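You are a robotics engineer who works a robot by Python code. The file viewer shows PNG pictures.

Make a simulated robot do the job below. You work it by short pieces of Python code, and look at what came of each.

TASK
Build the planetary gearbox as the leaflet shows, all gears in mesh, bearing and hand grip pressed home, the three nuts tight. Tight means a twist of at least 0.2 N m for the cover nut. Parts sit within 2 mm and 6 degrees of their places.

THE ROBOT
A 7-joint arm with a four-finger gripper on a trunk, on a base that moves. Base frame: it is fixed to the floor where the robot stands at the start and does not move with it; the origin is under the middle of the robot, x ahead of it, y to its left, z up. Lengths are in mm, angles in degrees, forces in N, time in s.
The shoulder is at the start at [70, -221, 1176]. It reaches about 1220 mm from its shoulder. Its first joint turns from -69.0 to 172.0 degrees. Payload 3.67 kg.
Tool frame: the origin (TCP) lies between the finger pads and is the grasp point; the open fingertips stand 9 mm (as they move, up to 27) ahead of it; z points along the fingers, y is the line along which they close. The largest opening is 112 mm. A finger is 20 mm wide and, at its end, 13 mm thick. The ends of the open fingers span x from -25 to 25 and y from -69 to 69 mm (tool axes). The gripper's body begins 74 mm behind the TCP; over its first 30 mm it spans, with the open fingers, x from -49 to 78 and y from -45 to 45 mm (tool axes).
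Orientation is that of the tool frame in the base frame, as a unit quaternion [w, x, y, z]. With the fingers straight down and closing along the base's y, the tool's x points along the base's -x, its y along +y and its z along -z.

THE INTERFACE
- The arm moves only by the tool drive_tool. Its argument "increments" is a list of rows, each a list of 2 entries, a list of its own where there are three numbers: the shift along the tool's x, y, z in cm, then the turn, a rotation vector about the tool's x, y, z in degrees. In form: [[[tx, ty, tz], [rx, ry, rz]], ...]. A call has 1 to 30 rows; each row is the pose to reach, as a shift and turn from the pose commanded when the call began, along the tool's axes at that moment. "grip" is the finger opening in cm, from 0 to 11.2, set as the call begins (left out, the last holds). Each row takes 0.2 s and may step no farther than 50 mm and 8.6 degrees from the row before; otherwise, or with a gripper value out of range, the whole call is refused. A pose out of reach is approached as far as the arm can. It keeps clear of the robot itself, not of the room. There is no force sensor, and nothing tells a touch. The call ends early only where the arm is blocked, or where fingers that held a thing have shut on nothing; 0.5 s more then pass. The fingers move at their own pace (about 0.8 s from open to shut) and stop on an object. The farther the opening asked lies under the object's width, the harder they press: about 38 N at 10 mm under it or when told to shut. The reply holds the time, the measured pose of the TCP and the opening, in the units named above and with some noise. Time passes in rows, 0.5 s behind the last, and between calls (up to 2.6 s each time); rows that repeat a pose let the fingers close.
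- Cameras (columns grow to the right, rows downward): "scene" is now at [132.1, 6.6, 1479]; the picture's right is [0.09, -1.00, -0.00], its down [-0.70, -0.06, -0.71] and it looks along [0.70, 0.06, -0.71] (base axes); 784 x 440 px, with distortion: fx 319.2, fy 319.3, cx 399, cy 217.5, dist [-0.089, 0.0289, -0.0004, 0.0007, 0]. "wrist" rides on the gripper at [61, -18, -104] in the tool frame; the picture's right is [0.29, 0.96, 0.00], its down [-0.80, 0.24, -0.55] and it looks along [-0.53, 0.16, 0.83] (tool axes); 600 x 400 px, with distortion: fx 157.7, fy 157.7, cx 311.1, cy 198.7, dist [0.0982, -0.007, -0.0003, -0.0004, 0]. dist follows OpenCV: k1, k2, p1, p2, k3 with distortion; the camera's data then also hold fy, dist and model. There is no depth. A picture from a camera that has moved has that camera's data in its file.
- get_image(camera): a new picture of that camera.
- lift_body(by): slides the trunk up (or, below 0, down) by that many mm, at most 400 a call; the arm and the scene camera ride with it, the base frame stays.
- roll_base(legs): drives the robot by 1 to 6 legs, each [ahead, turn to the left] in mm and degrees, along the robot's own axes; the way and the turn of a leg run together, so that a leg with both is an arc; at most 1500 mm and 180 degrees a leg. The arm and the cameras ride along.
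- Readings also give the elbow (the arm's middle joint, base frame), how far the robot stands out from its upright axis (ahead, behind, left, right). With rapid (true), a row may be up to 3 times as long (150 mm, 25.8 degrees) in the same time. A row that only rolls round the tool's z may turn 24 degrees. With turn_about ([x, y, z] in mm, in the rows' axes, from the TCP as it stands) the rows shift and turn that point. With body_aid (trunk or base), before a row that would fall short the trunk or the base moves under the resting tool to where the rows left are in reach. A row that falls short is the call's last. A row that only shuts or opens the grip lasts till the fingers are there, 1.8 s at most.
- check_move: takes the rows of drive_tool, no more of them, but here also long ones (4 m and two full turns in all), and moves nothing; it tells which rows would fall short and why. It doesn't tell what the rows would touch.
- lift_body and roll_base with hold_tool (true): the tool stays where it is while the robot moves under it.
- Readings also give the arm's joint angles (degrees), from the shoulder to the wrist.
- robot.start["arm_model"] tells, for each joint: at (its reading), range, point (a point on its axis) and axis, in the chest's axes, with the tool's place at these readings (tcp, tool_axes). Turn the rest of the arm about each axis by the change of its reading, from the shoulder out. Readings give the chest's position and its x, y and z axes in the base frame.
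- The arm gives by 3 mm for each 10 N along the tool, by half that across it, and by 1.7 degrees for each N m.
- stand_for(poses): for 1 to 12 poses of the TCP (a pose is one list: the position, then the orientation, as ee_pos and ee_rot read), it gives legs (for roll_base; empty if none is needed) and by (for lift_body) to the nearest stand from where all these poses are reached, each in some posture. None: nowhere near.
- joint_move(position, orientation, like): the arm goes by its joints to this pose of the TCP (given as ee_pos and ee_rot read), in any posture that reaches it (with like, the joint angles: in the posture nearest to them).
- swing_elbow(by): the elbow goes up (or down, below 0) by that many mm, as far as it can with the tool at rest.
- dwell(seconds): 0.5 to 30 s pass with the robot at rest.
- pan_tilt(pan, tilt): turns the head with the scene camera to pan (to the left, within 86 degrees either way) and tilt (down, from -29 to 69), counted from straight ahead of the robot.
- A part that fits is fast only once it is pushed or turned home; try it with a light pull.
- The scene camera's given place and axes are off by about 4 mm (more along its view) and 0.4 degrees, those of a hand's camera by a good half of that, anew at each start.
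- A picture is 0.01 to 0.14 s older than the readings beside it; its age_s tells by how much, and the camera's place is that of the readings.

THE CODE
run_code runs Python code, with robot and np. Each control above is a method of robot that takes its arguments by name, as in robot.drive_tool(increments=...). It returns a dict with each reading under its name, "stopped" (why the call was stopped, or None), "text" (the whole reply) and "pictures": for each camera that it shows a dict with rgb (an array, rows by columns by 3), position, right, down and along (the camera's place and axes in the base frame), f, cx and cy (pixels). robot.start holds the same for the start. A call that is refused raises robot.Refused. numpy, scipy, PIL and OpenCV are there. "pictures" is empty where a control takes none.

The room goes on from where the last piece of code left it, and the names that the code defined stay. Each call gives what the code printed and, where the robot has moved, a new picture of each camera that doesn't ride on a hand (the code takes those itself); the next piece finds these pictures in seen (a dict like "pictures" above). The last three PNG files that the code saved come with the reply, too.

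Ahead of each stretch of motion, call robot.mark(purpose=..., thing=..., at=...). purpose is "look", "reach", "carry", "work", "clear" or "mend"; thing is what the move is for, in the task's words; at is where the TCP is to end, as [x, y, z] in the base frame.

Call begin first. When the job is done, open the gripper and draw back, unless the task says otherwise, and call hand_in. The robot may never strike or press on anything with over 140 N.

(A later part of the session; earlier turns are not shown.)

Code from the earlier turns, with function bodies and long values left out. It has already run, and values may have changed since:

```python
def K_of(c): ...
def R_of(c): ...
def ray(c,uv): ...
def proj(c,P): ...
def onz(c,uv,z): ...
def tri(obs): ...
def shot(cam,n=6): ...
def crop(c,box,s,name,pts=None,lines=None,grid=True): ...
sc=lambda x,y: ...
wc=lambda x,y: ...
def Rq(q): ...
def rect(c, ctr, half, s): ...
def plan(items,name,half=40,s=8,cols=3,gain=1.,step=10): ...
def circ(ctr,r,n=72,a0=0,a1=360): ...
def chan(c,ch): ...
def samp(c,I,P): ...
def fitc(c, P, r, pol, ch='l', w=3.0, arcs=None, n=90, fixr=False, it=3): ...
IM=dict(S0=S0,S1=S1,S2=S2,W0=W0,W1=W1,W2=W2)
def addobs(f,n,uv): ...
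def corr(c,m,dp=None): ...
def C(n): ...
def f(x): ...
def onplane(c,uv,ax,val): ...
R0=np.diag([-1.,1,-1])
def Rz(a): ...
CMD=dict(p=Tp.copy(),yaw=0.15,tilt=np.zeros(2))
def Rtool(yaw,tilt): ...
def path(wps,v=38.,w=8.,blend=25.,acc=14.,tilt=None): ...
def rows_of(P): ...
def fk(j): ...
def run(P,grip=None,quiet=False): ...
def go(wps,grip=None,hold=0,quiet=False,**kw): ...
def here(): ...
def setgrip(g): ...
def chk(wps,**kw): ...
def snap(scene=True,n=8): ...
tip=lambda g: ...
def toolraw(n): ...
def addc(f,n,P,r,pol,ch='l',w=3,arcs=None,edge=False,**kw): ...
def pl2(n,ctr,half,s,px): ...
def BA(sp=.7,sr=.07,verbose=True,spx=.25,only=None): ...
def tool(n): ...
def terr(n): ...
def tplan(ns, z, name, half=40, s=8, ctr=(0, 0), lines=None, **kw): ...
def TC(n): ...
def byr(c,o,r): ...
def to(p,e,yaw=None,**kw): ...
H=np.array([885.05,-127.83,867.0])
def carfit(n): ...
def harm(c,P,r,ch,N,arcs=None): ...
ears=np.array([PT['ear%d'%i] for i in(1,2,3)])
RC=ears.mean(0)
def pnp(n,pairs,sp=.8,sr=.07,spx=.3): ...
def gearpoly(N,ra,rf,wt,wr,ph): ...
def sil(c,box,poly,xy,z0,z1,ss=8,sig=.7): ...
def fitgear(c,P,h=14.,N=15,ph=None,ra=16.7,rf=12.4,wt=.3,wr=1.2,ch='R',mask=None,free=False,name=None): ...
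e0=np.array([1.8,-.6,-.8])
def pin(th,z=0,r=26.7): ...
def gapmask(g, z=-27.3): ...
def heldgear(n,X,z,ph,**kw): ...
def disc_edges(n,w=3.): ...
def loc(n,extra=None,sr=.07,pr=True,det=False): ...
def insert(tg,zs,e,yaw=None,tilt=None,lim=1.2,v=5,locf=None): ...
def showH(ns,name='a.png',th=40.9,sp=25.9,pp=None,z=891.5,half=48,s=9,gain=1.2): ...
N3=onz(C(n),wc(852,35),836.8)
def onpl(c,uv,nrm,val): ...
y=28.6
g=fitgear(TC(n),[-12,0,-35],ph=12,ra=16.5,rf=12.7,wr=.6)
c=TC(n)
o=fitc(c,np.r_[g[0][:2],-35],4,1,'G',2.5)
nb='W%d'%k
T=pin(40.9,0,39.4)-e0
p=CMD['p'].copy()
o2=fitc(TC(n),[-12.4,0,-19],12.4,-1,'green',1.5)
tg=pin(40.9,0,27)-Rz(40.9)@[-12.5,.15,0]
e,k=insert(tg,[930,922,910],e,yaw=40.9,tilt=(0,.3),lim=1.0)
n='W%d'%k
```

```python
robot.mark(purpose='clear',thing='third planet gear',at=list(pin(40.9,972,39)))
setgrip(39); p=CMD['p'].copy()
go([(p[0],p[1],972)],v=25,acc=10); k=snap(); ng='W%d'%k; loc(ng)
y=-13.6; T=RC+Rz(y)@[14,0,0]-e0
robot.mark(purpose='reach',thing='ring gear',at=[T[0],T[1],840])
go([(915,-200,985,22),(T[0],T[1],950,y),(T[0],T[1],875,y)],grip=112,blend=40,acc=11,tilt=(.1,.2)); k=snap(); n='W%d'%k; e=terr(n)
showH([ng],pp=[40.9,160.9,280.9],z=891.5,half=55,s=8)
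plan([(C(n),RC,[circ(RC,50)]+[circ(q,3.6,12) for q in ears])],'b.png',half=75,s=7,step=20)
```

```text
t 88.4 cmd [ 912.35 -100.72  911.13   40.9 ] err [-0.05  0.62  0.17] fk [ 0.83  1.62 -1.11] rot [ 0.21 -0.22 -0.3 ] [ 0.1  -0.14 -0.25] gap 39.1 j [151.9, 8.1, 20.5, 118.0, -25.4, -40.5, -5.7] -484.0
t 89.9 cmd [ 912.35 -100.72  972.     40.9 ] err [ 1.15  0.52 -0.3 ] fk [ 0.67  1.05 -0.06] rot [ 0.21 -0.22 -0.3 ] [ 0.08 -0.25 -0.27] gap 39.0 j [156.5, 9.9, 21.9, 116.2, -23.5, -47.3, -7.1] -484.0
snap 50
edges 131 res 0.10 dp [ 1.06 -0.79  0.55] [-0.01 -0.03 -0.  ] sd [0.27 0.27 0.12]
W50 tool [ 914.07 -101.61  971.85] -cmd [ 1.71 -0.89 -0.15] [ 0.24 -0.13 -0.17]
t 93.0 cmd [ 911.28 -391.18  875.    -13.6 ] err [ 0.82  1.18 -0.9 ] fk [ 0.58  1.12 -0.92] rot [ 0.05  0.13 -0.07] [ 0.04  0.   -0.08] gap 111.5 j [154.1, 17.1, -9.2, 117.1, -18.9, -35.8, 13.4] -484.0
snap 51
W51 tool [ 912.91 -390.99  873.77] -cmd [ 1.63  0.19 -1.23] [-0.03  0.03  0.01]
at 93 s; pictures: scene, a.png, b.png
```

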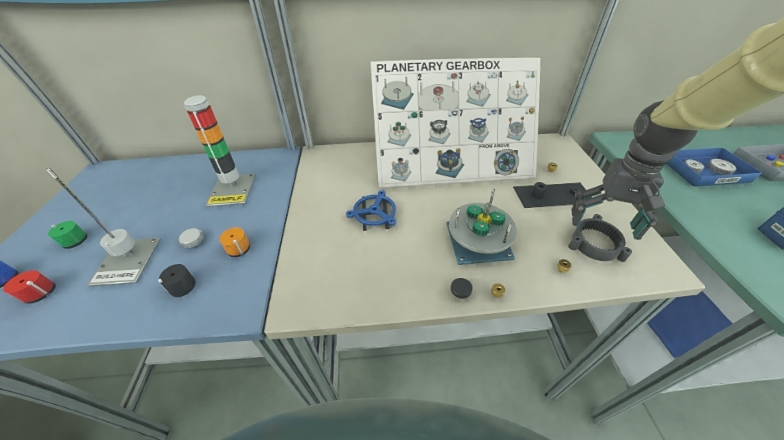

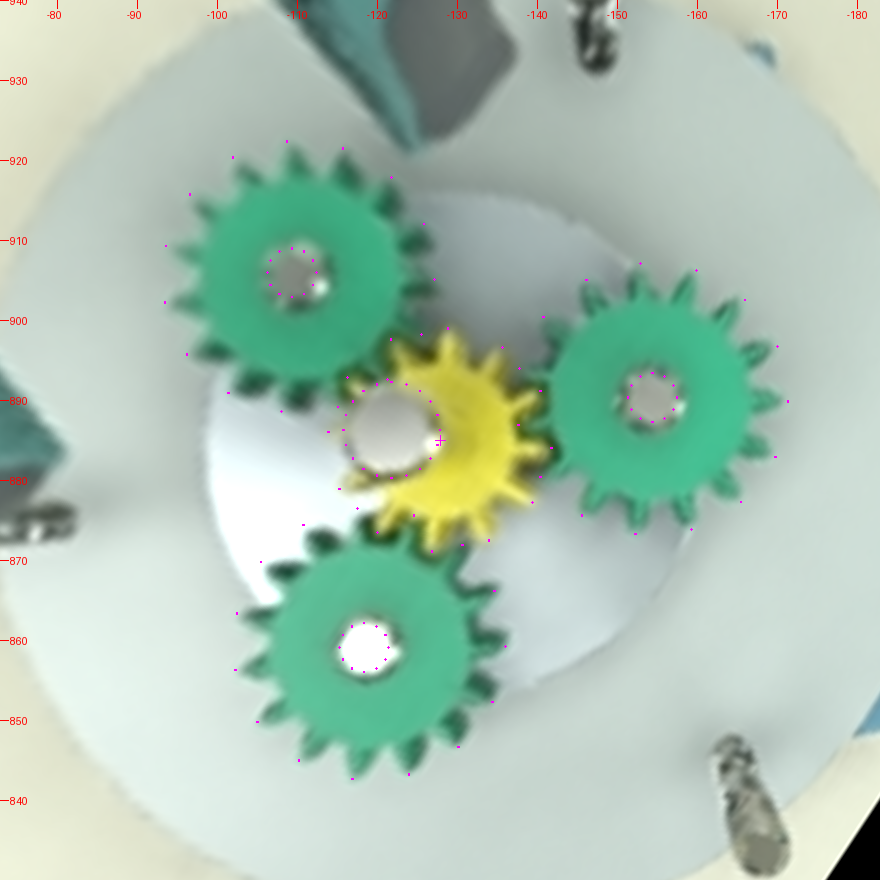

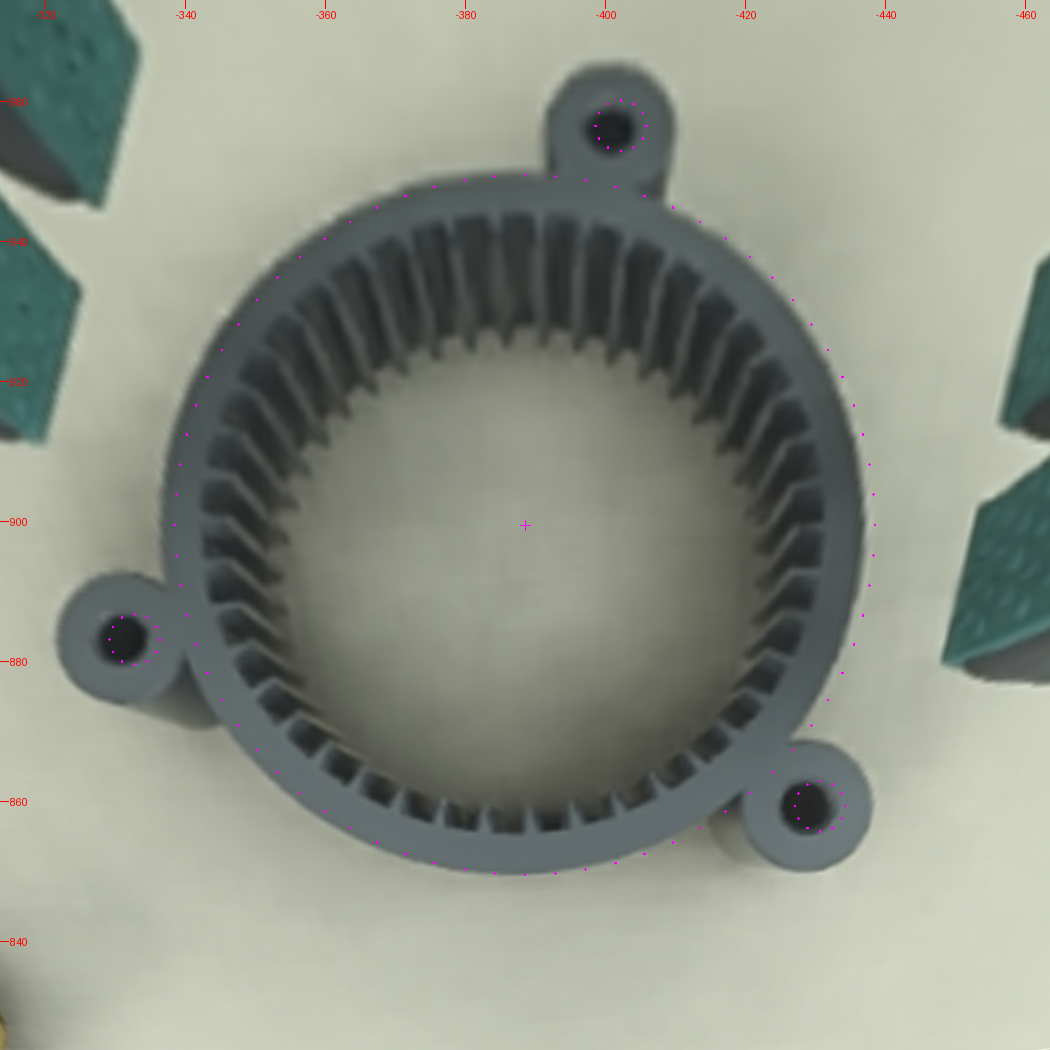

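```python
def holes3(c,ctr,ang,r=3.6,ch='l',R=58.):
    Q=np.array([fitc(c,np.array(ctr)+Rz(ang+t)@[R,0,0],r,1,ch,3)['P'] for t in (0,120,240)]); m=Q.mean(0); d=Q-m
    an=(np.degrees(np.arctan2(d[:,1],d[:,0]))-[0,120,240]-ang+180)%360-180+ang; rr=np.linalg.norm(d,axis=1)
    m2=c['position']+(m-c['position'])*R/rr.mean(); print('ctr',m,'r',rr,'ang',an,'scaled',m2); return m2,an.mean(),Q
holes3(C(n),RC+[0,1.7,0],-13.6)
m,an,_=holes3(TC(n),[-14,1,-28.4],0)
print(harm(TC(n),m,[43,43.5],'l',[42]))
go([np.r_[CMD['p']+Rz(y)@np.array([m[0]+14,m[1],m[2]-5.4]),y+an]],v=12,acc=7)
setgrip(88); k=snap(False); nb='W%d'%k; terr(nb); holes3(TC(nb),[-14,0,5.4],0)
tplan([nb],5.4,'b.png',half=75,s=6,ctr=(-14,0),step=20)
```

```text
ctr [ 899.18 -386.81  845.45] r [58.17 58.08 58.16] ang [-13.79 -13.83 -13.88] scaled [ 899.07 -386.83  845.74]
ctr [-14.28   0.86 -28.4 ] r [58.22 58.12 58.2 ] ang [-0.2  -0.23 -0.3 ] scaled [-14.42   0.81 -28.01]
[(42, 16.5, 8.44)]
t 94.2 cmd [ 911.07 -390.29  841.59  -13.84] err [1.13 0.69 1.21] fk [0.75 1.25 0.42] rot [0.07 0.24 0.18] [ 0.02 -0.02  0.19] gap 111.5 j [151.0, 17.1, -9.2, 117.5, -19.1, -32.3, 13.6] -484.0
t 94.8 cmd [ 911.07 -390.29  841.59  -13.84] err [0.23 1.29 0.11] fk [ 0.76  2.21 -0.4 ] rot [0.06 0.13 0.18] [0.07 0.05 0.28] gap 99.0 j [150.9, 17.1, -9.1, 117.5, -19.1, -32.3, 13.6] -484.0
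snap 52
W52 tool [ 912.79 -390.77  841.42] -cmd [ 1.72 -0.48 -0.17] [-0.04 -0.01  0.39]
ctr [-14.14  -0.22   5.4 ] r [57.58 57.45 57.56] ang [-0.21 -0.26 -0.35] scaled [-13.79  -0.09   4.64]
at 95 s; pictures: scene, b.png
```

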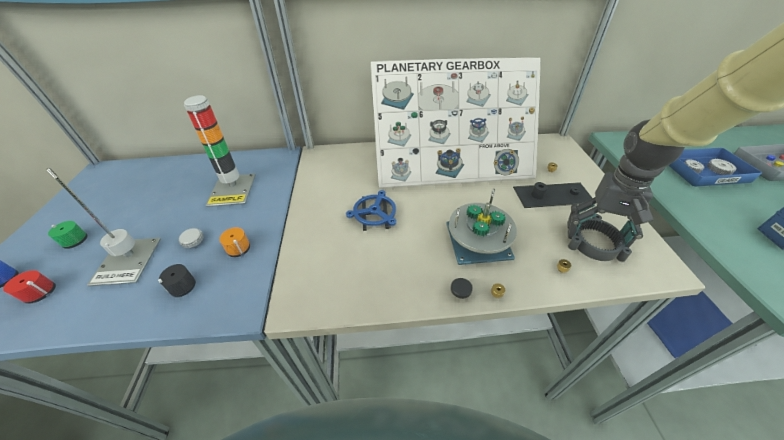

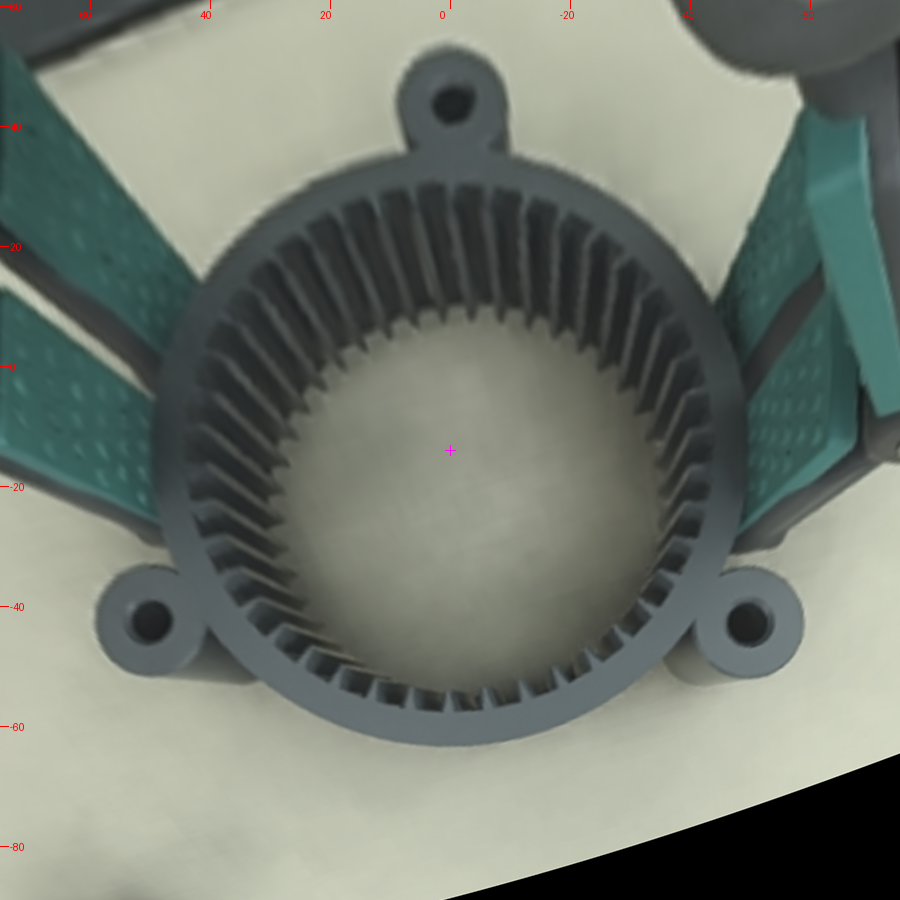

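```python
y=-19.1; T=H+Rz(y)@[13.8,0,0]-e0; p=CMD['p'].copy()
robot.mark(purpose='carry',thing='ring gear',at=[T[0],T[1],890])
go([(p[0],p[1],930),(905,-270,985,-16),(T[0],T[1],988,y),(T[0],T[1],956,y)],blend=35,acc=10); k=snap(); n='W%d'%k; e=loc(n)
m,an,_=holes3(TC(n),[-14,0,4.6],0)
p,R=tool(n); mw,aw,Q=holes3(C(n),p+R@R0@m,y)
STUD=[H+Rz(a)@[57.9,0,52.3] for a in (-19.1,100.9,220.9)]
plan([(C(n),[H[0],H[1],919.3],[circ(q,2.3,12) for q in STUD])],'b.png',half=80,s=6,step=20)
crop(IM['S%d'%k],(430,140,550,260),8,'c.png')
```

```text
t 98.0 cmd [ 896.29 -131.75  956.    -19.1 ] err [ 0.11 -0.25 -1.6 ] fk [ 0.15  1.66 -0.49] rot [ 0.05  0.01 -0.01] [ 0.04  0.01 -0.05] gap 99.0 j [160.7, -1.2, 10.0, 119.7, -3.0, -41.3, 31.4] -484.0
snap 53
edges 94 res 0.11 dp [ 0.45 -0.03  0.77] [ 0.01 -0.02 -0.  ] sd [0.24 0.27 0.16]
W53 tool [ 897.54 -131.87  955.14] -cmd [ 1.25 -0.12 -0.86] [0.15 0.11 0.07]
ctr [-13.77  -0.08   4.6 ] r [58.13 58.07 58.1 ] ang [-0.22 -0.22 -0.27] scaled [-13.84  -0.1    4.76]
ctr [ 884.39 -127.42  959.94] r [57.89 57.99 58.  ] ang [-19.3  -19.37 -19.25] scaled [ 884.42 -127.42  959.87]
at 98 s; pictures: scene, b.png, c.png
```

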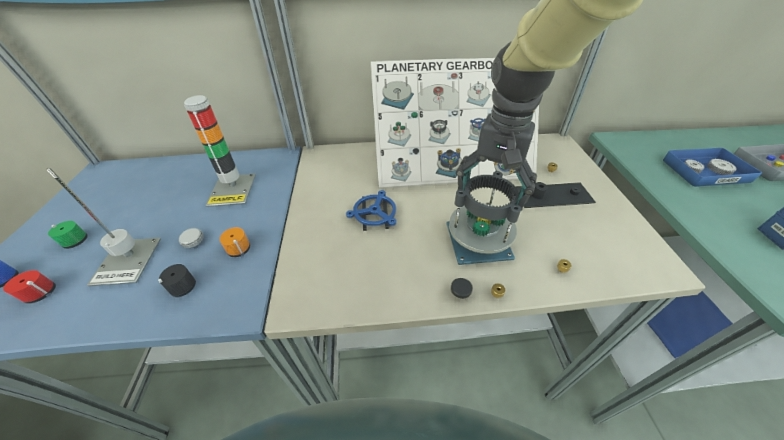

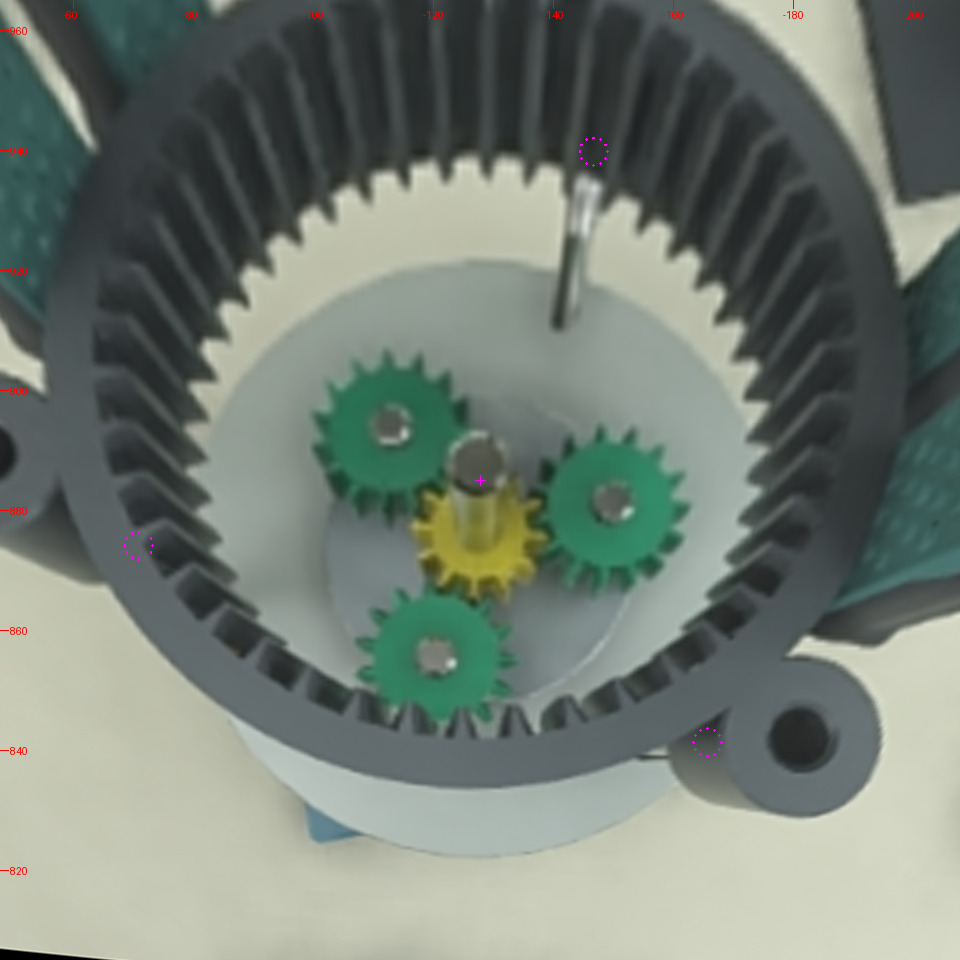

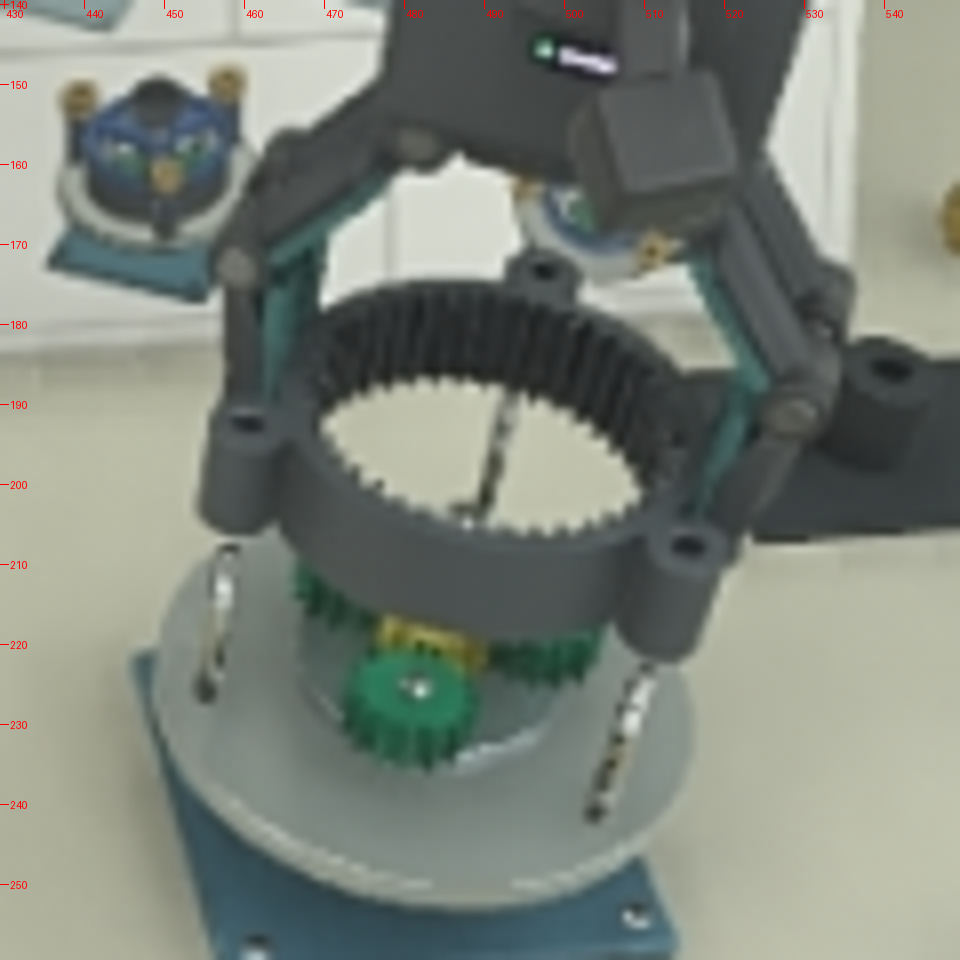

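```python
import io,contextlib
ms=['W3','W18','W20','W24','W26','W28','W32','W35','W38','W42','W46','W49','W50']
its=[]
for m_ in ['W18','W26','W49','W50','W42']: its.append((C(m_),STUD[2],[circ(STUD[2],2.2,16)]))
for m_ in ['W3','W38','W42','W46','W50']: its.append((C(m_),STUD[1],[circ(STUD[1],2.2,16)]))
for m_ in ['W3','W18','W32','W46','W50']: its.append((C(m_),STUD[0],[circ(STUD[0],2.2,16)]))
plan(its,'a.png',half=7,s=20,cols=5,step=5)
```

```text
at 98 s; pictures: a.png
```

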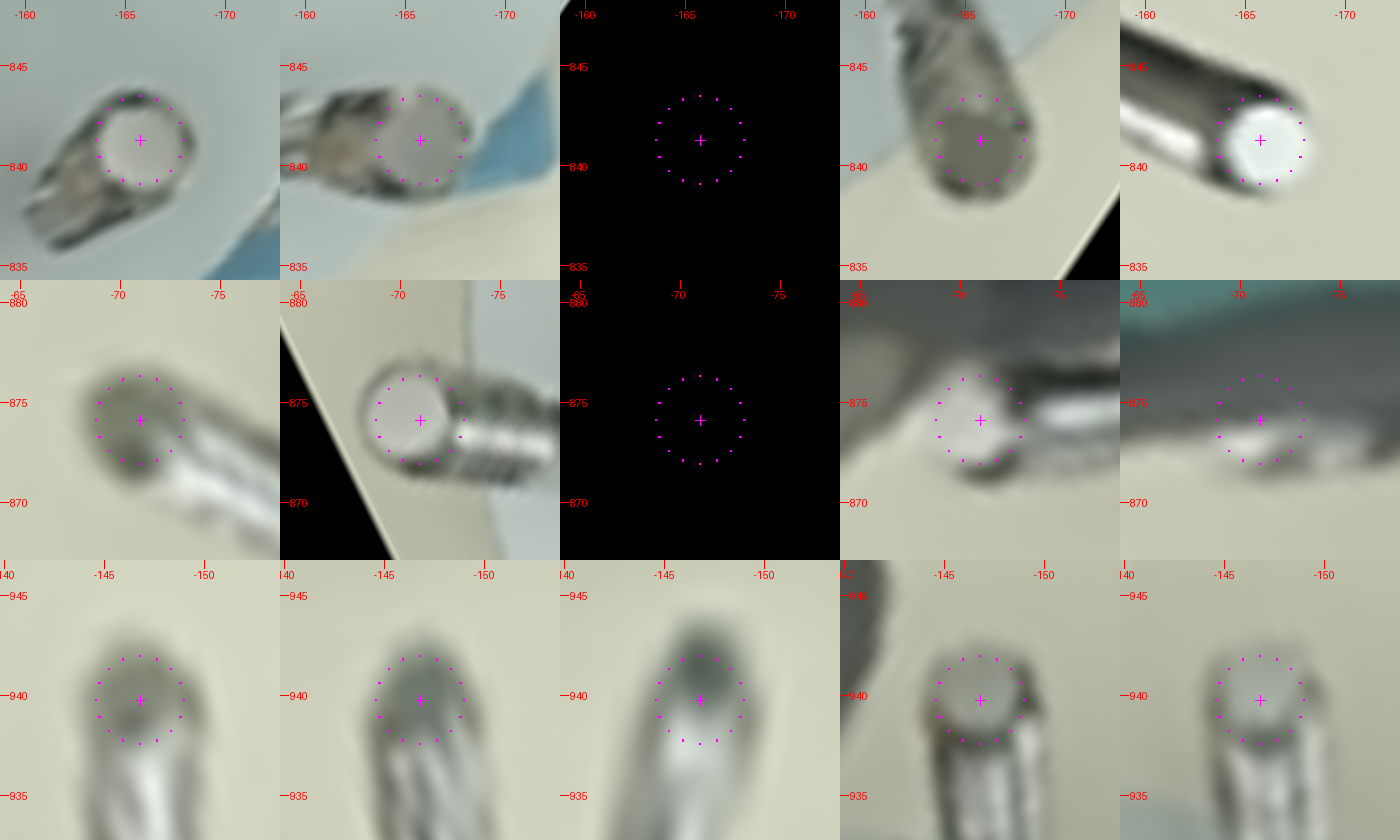

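```python
H=np.array([885.1,-127.72,867.0]); STUD=[np.array(q) for q in ([940.15,-146.8,919.8],[874.2,-70.5,919.8],[841.0,-165.8,919.8])]
tg=H-Rz(-19.0)@[-13.78,-.08,0]
e,k=insert(tg,[944.5,936],e,yaw=-19.0,tilt=(0,.12),lim=1.0); n='W%d'%k
holes3(TC(n),[-14,0,4.6],0)
crop(IM['S%d'%k],(430,160,550,260),8,'c.png')
```

```text
t 98.9 cmd [ 896.91 -132.01  945.36  -19.  ] err [ 1.09 -0.39 -0.36] fk [ 0.35  1.77 -0.67] rot [ 0.15  0.09 -0.11] [ 0.2  0.2 -0.1] gap 99.0 j [159.7, -1.3, 9.9, 119.9, -3.0, -40.2, 31.3] -484.0
snap 54
edges 88 res 0.10 dp [ 0.51 -0.08 -0.27] [ 0. -0. -0.] sd [0.23 0.26 0.15]
W54 tool [ 898.9  -132.52  944.57] -cmd [ 1.99 -0.51 -0.79] [ 0.04  0.06 -0.13]
t 99.8 cmd [ 896.16 -131.62  936.79  -19.  ] err [-0.16  0.02  1.01] fk [1.08 0.74 0.3 ] rot [ 0.15  0.09 -0.11] [ 0.17  0.11 -0.08] gap 99.0 j [159.1, -1.4, 9.8, 120.2, -3.1, -39.2, 31.3] -484.0
snap 55
edges 72 res 0.09 dp [ 0.88  0.38 -0.46] [ 0.01 -0.01  0.  ] sd [0.23 0.25 0.16]
W55 tool [ 898.27 -132.32  937.13] -cmd [ 2.11 -0.7   0.34] [0.09 0.01 0.02]
contact at step 1
ctr [-13.79  -0.06   4.6 ] r [58.13 58.08 58.09] ang [-0.24 -0.22 -0.27] scaled [-13.86  -0.08   4.76]
at 100 s; pictures: scene, c.png
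```

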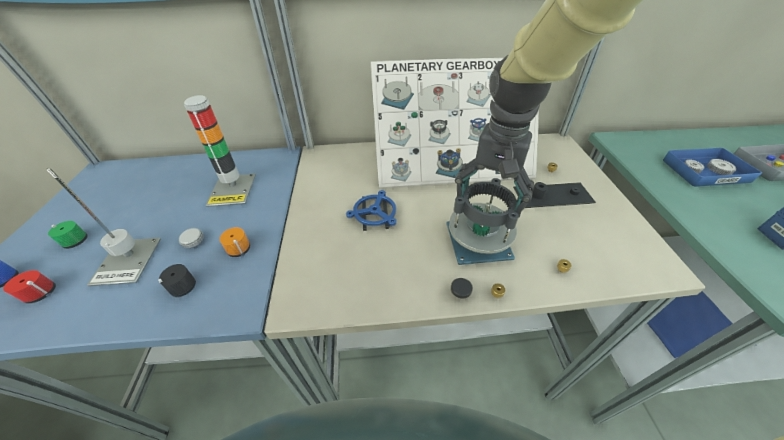

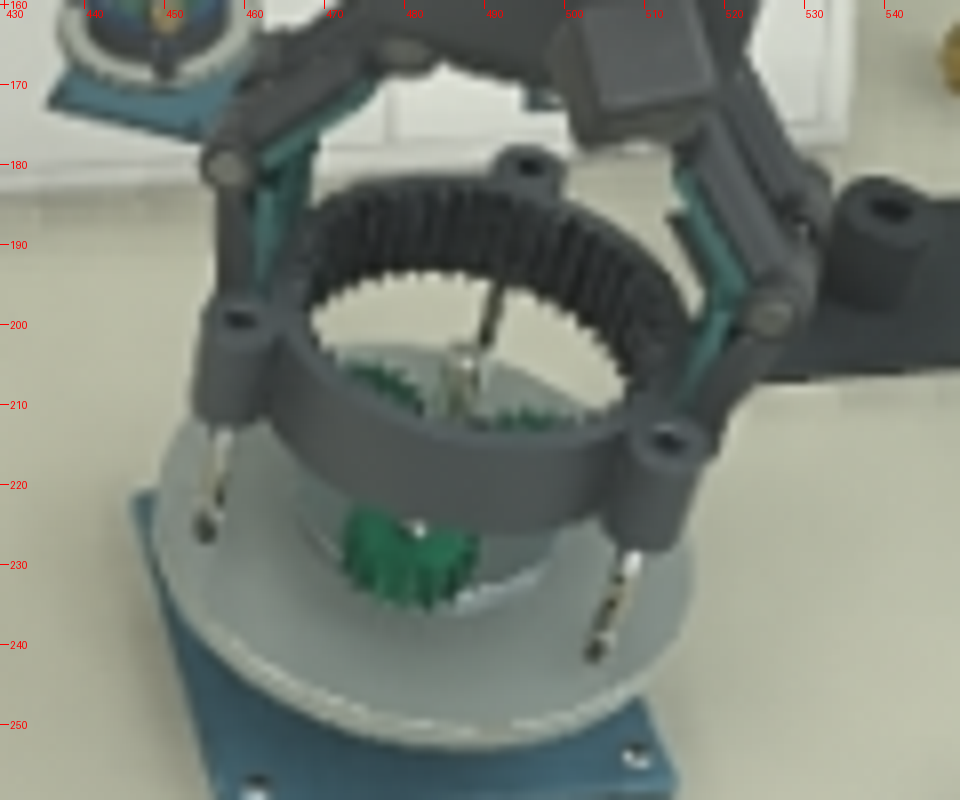

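```python
e=np.array([2.05,-.6,-.3])
for z in (918,909,889):
    to([tg[0],tg[1],z],e,v=5,acc=4); k=snap(); n='W%d'%k; e1=loc(n)
    if e1[2]>1.3: break
holes3(TC(n),[-14,0,4.6],0)
showH([n],pp=[40.9,160.9,280.9],z=891.5,half=70,s=7)
crop(IM['S%d'%k],(430,160,550,260),8,'c.png')
```

```text
t 101.2 cmd [ 896.11 -131.53  918.3   -19.  ] err [ 0.59  1.53 -0.4 ] fk [1.32 1.66 0.22] rot [ 0.15  0.09 -0.11] [ 0.2   0.06 -0.09] gap 99.0 j [157.5, -1.8, 9.7, 120.7, -3.0, -37.0, 31.3] -484.0
snap 56
edges 48 res 0.08 dp [ 0.87 -0.91 -0.19] [-0.01 -0.01 -0.  ] sd [0.23 0.25 0.63]
W56 tool [ 898.07 -131.71  917.3 ] -cmd [ 1.96 -0.18 -1.  ] [ 0.02  0.11 -0.06]
t 102.3 cmd [ 896.11 -131.53  909.3   -19.  ] err [-0.81  0.43 -0.8 ] fk [ 0.76  1.48 -0.31] rot [ 0.15  0.09 -0.11] [ 0.16  0.07 -0.1 ] gap 99.0 j [156.7, -2.0, 9.6, 121.0, -3.0, -35.9, 31.3] -484.0
snap 57
edges 52 res 0.10 dp [ 1.63 -0.65 -0.09] [-0.01 -0.03 -0.  ] sd [0.22 0.24 0.57]
W57 tool [ 897.93 -131.97  907.89] -cmd [ 1.82 -0.44 -1.41] [0.03 0.11 0.01]
t 103.5 cmd [ 896.11 -131.53  889.3   -19.  ] err [ 2.39 -0.37  1.1 ] fk [0.94 1.13 1.54] rot [ 0.15  0.09 -0.11] [ 0.15  0.2  -0.16] gap 99.0 j [155.0, -2.3, 9.4, 121.3, -3.0, -34.0, 31.3] -484.0
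snap 58
edges 51 res 0.09 dp [ 1.91 -0.74  0.51] [-0.01 -0.03 -0.  ] sd [0.21 0.23 0.54]
W58 tool [ 898.04 -131.98  890.52] -cmd [ 1.93 -0.45  1.22] [ 0.06  0.09 -0.15]
ctr [-13.15   0.22   4.6 ] r [58.56 58.5  58.4 ] ang [-0.32 -0.17 -0.29] scaled [-13.52   0.09   5.38]
at 104 s; pictures: scene, a.png, c.png
```

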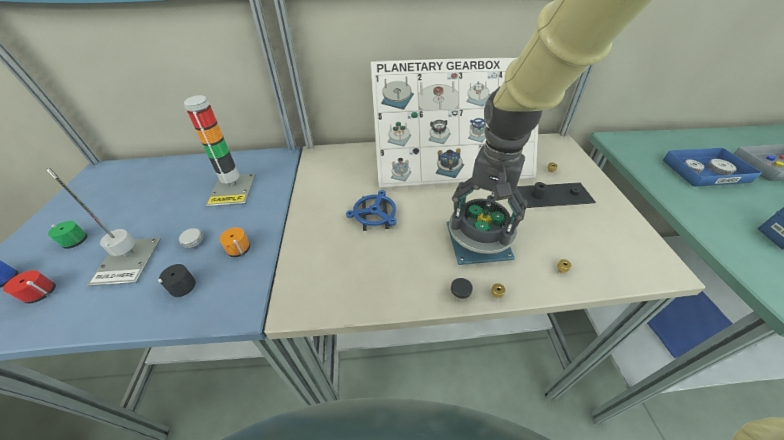

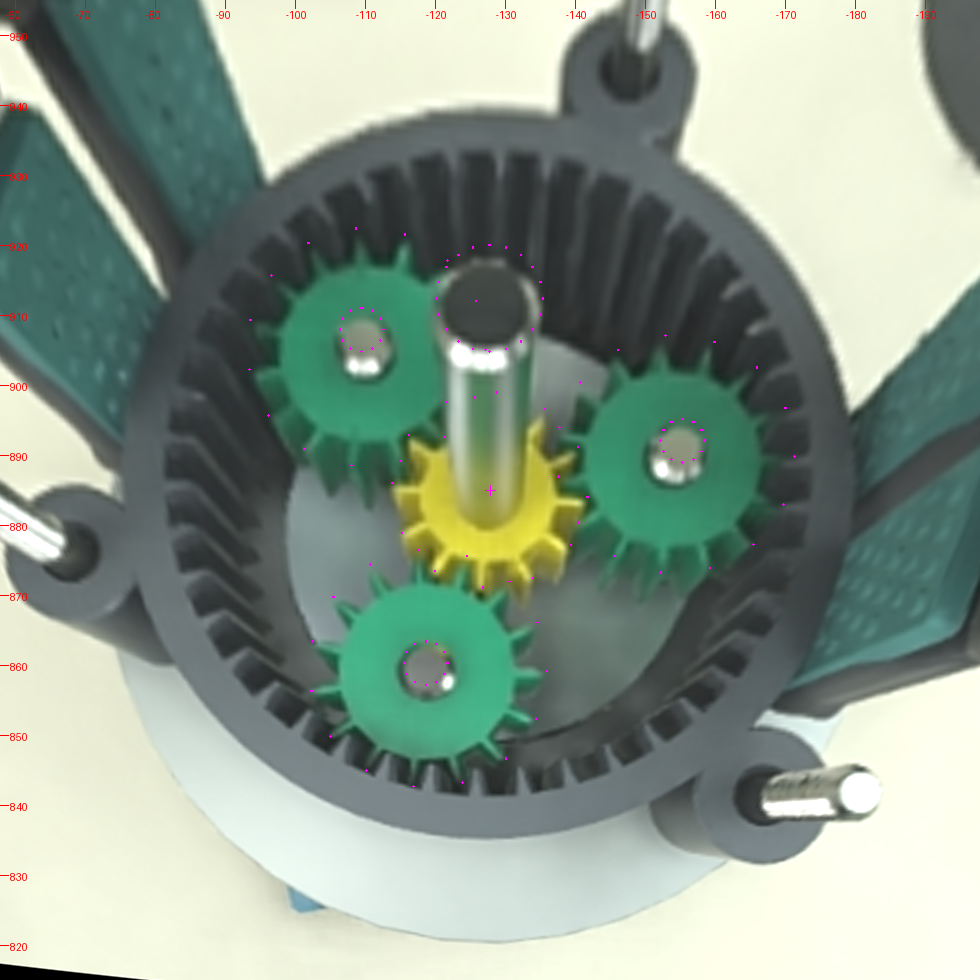

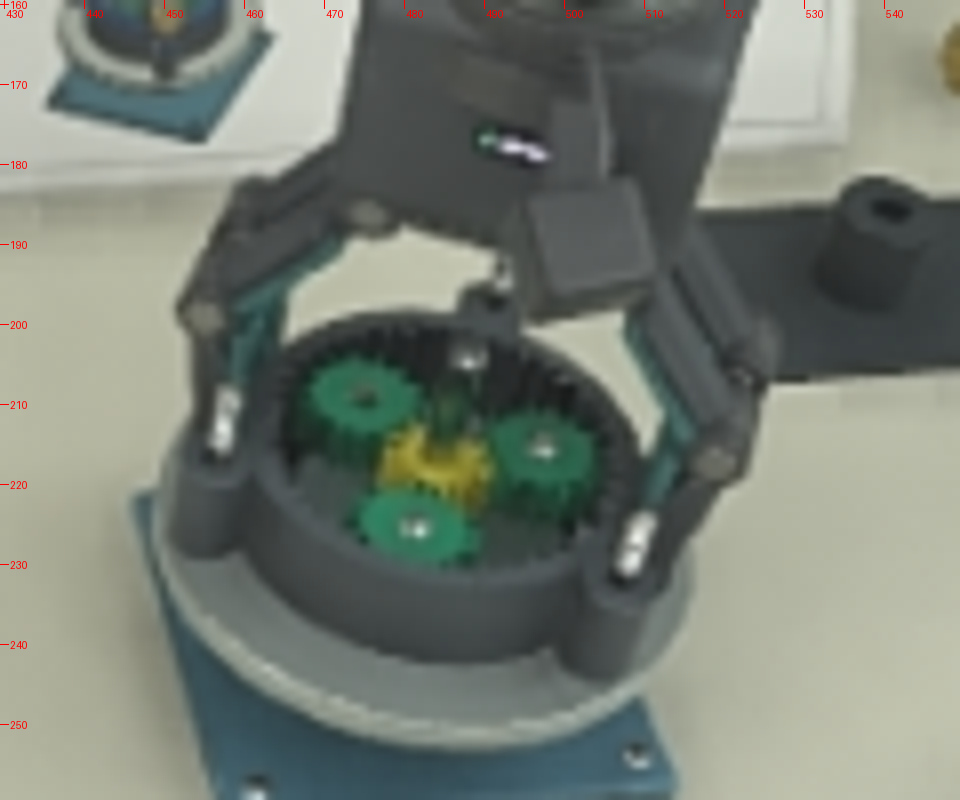

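```python
robot.mark(purpose='clear',thing='ring gear',at=[tg[0],tg[1],955])
setgrip(112); p=CMD['p'].copy()
go([(p[0],p[1],955)],v=25,acc=10); k=snap(); n='W%d'%k; loc(n); nr=n
c=C(n); o=fitc(c,[H[0],H[1],895.5],50,1,'l',2.5,arcs=[(0,80),(120,200),(240,320)]); print(o['P'],o['r'],o['rms'])
o0=fitc(C('W51'),RC+[0,1.7,.6],50,1,'l',2.5,arcs=[(5,85),(125,205),(245,325)]); print(o0['P'],o0['r'],o0['rms'],byr(c,o,o0['r']))
showH([n],pp=[40.9,160.9,280.9],z=891.5,half=70,s=7)
m='S%d'%k
crop(IM[m],(440,180,530,260),12,'c.png',pts=proj(C(m),np.r_[circ([H[0],H[1],895.5],50,40),circ([H[0],H[1],867],50,20,90,250)]))
CV=np.array([951.6,109,833])
plan([(C(q),CV,[circ(CV,50,60),circ(CV-[0,0,6],50,30,150,300)]+[circ(CV+Rz(a)@[58,0,0],3.6,12) for a in (-9.1,110.9,230.9)]) for q in ['W2',m]],'b.png',half=80,s=5,step=20)
```

```text
t 104.2 cmd [ 896.11 -131.53  889.3   -19.  ] err [0.99 0.33 1.4 ] fk [1.38 0.8  0.01] rot [-0.21  0.03 -0.11] [-0.27  0.09 -0.1 ] gap 112.1 j [154.9, -2.7, 9.3, 121.3, -3.1, -33.8, 31.4] -484.0
t 105.6 cmd [ 896.11 -131.53  955.    -19.  ] err [ 1.29  0.03 -1.  ] fk [1.32 1.74 0.41] rot [-0.21  0.03 -0.11] [-0.3  -0.05 -0.05] gap 112.1 j [160.6, -1.1, 10.3, 119.6, -4.0, -41.3, 32.3] -484.0
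snap 59
edges 109 res 0.12 dp [ 0.87 -0.7   0.35] [ 0.01 -0.03 -0.  ] sd [0.24 0.26 0.15]
W59 tool [ 897.98 -132.05  954.91] -cmd [ 1.87 -0.52 -0.09] [-0.46 -0.12 -0.03]
[ 885.84 -127.43  895.5 ] 50.39658460031777 0.04537527030437616
[ 899.51 -386.75  846.05] 50.05093121066201 0.07094072389213935 [ 885.51 -127.42  896.58]
at 106 s; pictures: scene, a.png, c.png, b.png
```

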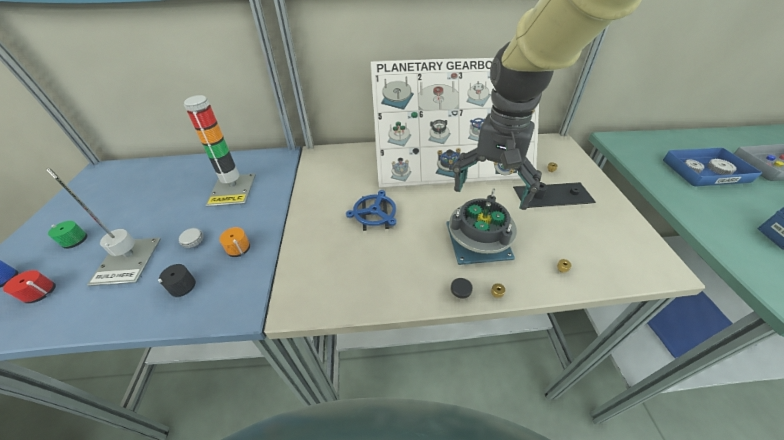

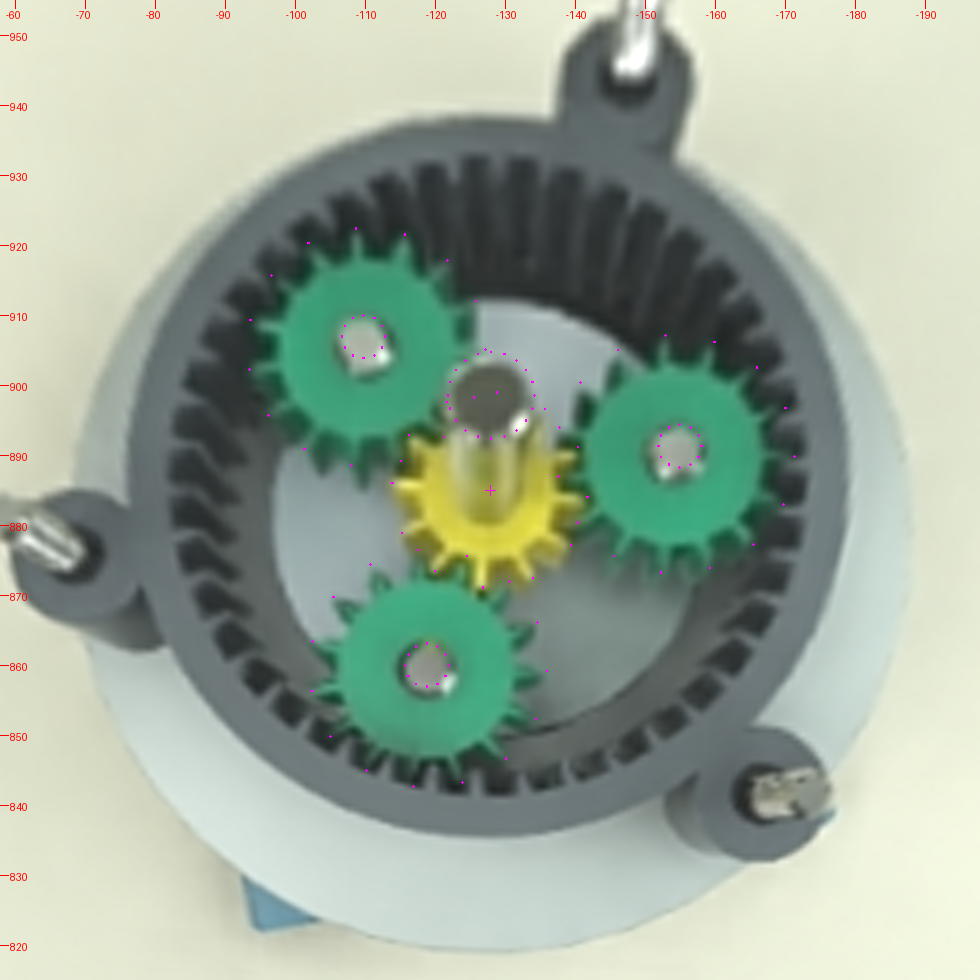

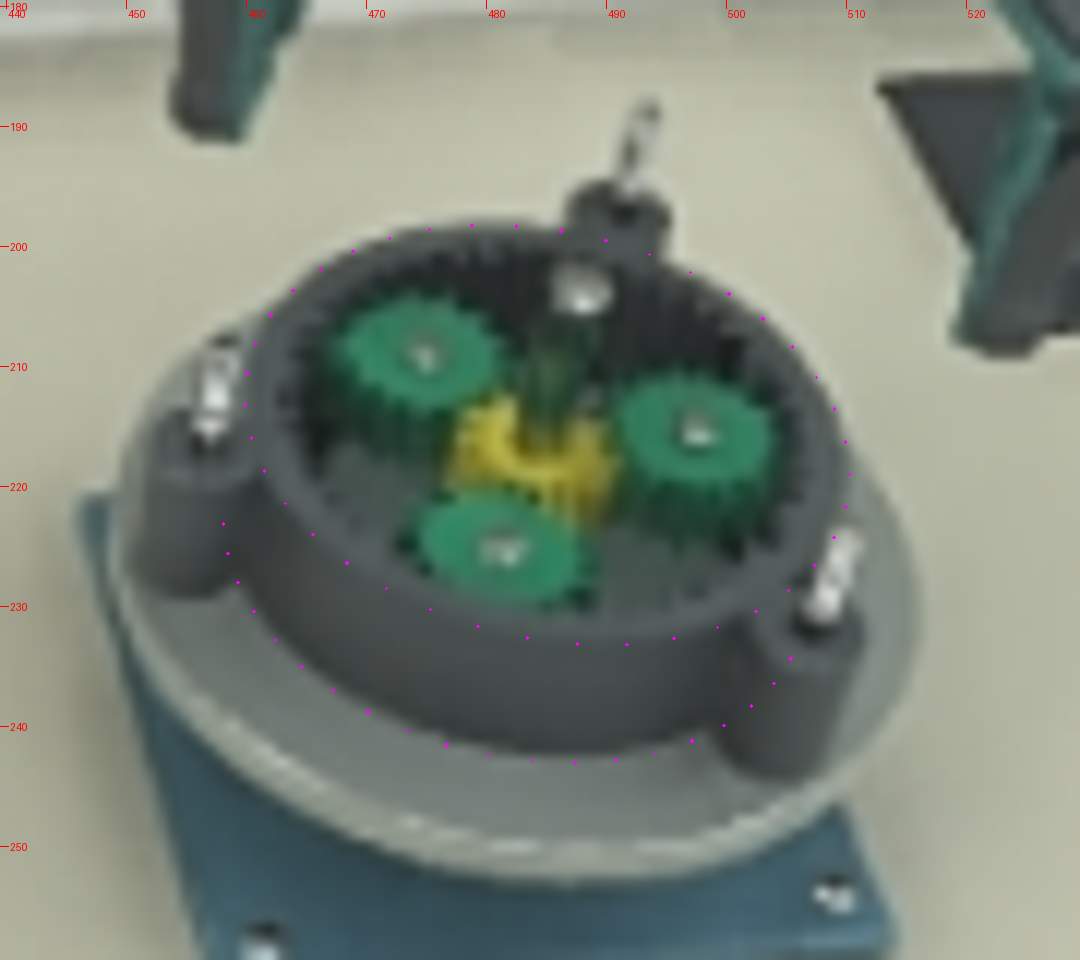

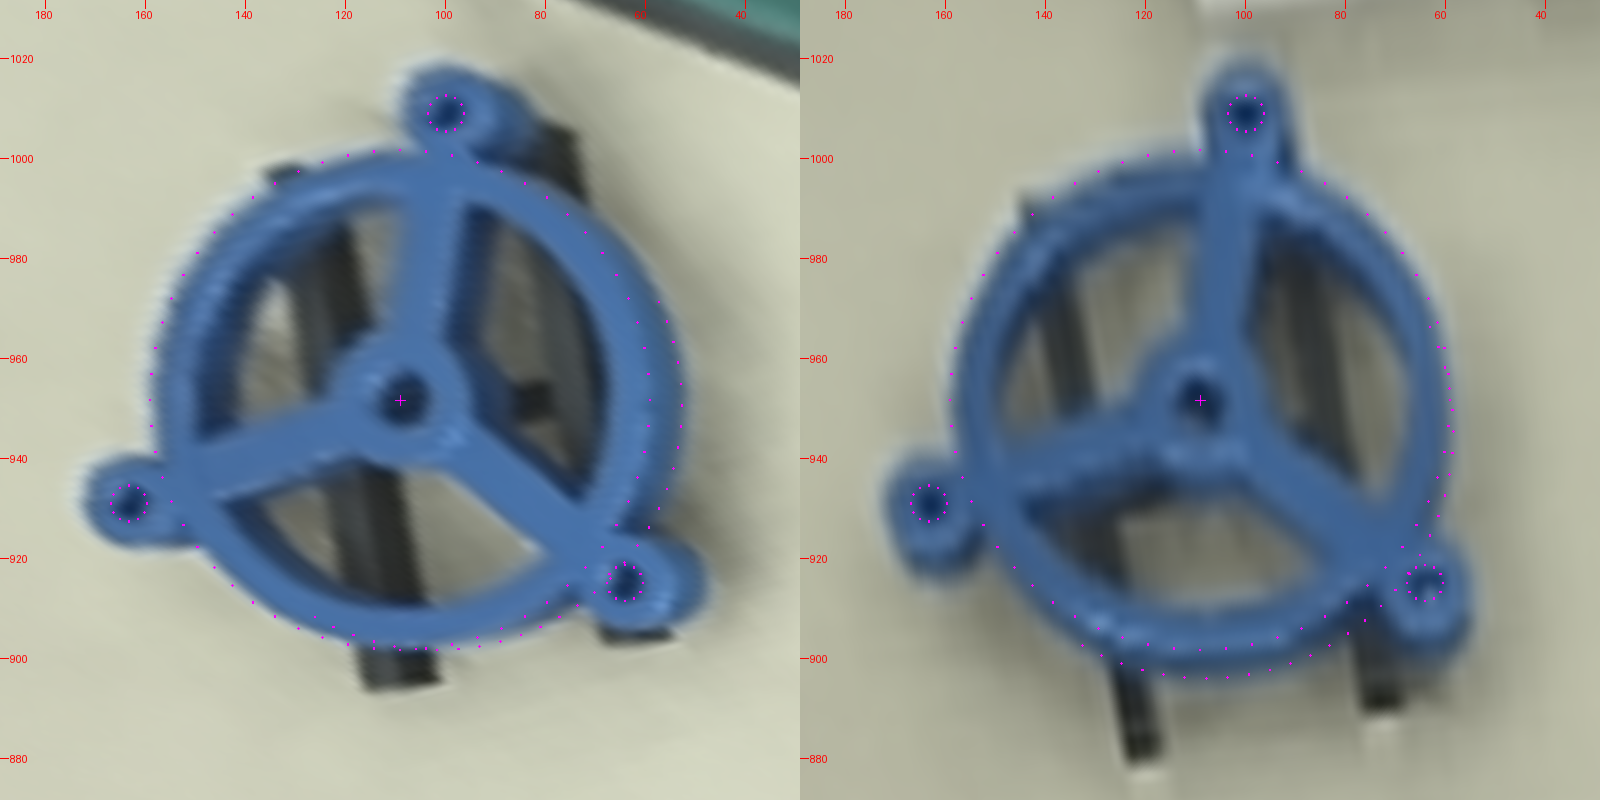

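```python
y=-9.1; T=CV+Rz(y)@[14,0,0]-e0
robot.mark(purpose='reach',thing='cover',at=[T[0],T[1],841])
wp=[(905,-90,968,-17),(T[0]-8,T[1]-25,955,y),(T[0],T[1],915,y),(T[0],T[1],868,y)]
chk(wp+[(T[0],T[1],841,y)])
go(wp,blend=35,acc=11,tilt=(.15,.2)); k=snap(); n='W%d'%k; e=terr(n)
m,an,_=holes3(TC(n),[-14,0,-34],0,ch='B'); holes3(C(n),CV,y,ch='B')
plan([(C(n),CV,[circ(CV,49,60)])],'b.png',half=75,s=7,step=20)
```

```text
every row is in reach
t 108.6 cmd [963.62 107.39 868.    -9.1 ] err [ 0.58  1.21 -0.1 ] fk [ 1.22  1.52 -0.8 ] rot [-0.03 -0.09 -0.08] [-0.06 -0.1  -0.05] gap 112.1 j [144.1, -13.5, 25.9, 100.8, -7.2, -41.7, 43.3] -484.0
snap 60
W60 tool [964.44 107.1  867.4 ] -cmd [ 0.81 -0.28 -0.6 ] [-0.07 -0.01  0.05]
ctr [-14.3  -0.8 -34. ] r [57.91 57.84 57.71] ang [-0.23 -0.05 -0.2 ] scaled [-14.16  -0.76 -34.41]
ctr [950.33 108.53 833.  ] r [58.1  58.   57.88] ang [-9.28 -9.08 -9.27] scaled [950.33 108.53 832.99]
at 109 s; pictures: scene, b.png
```

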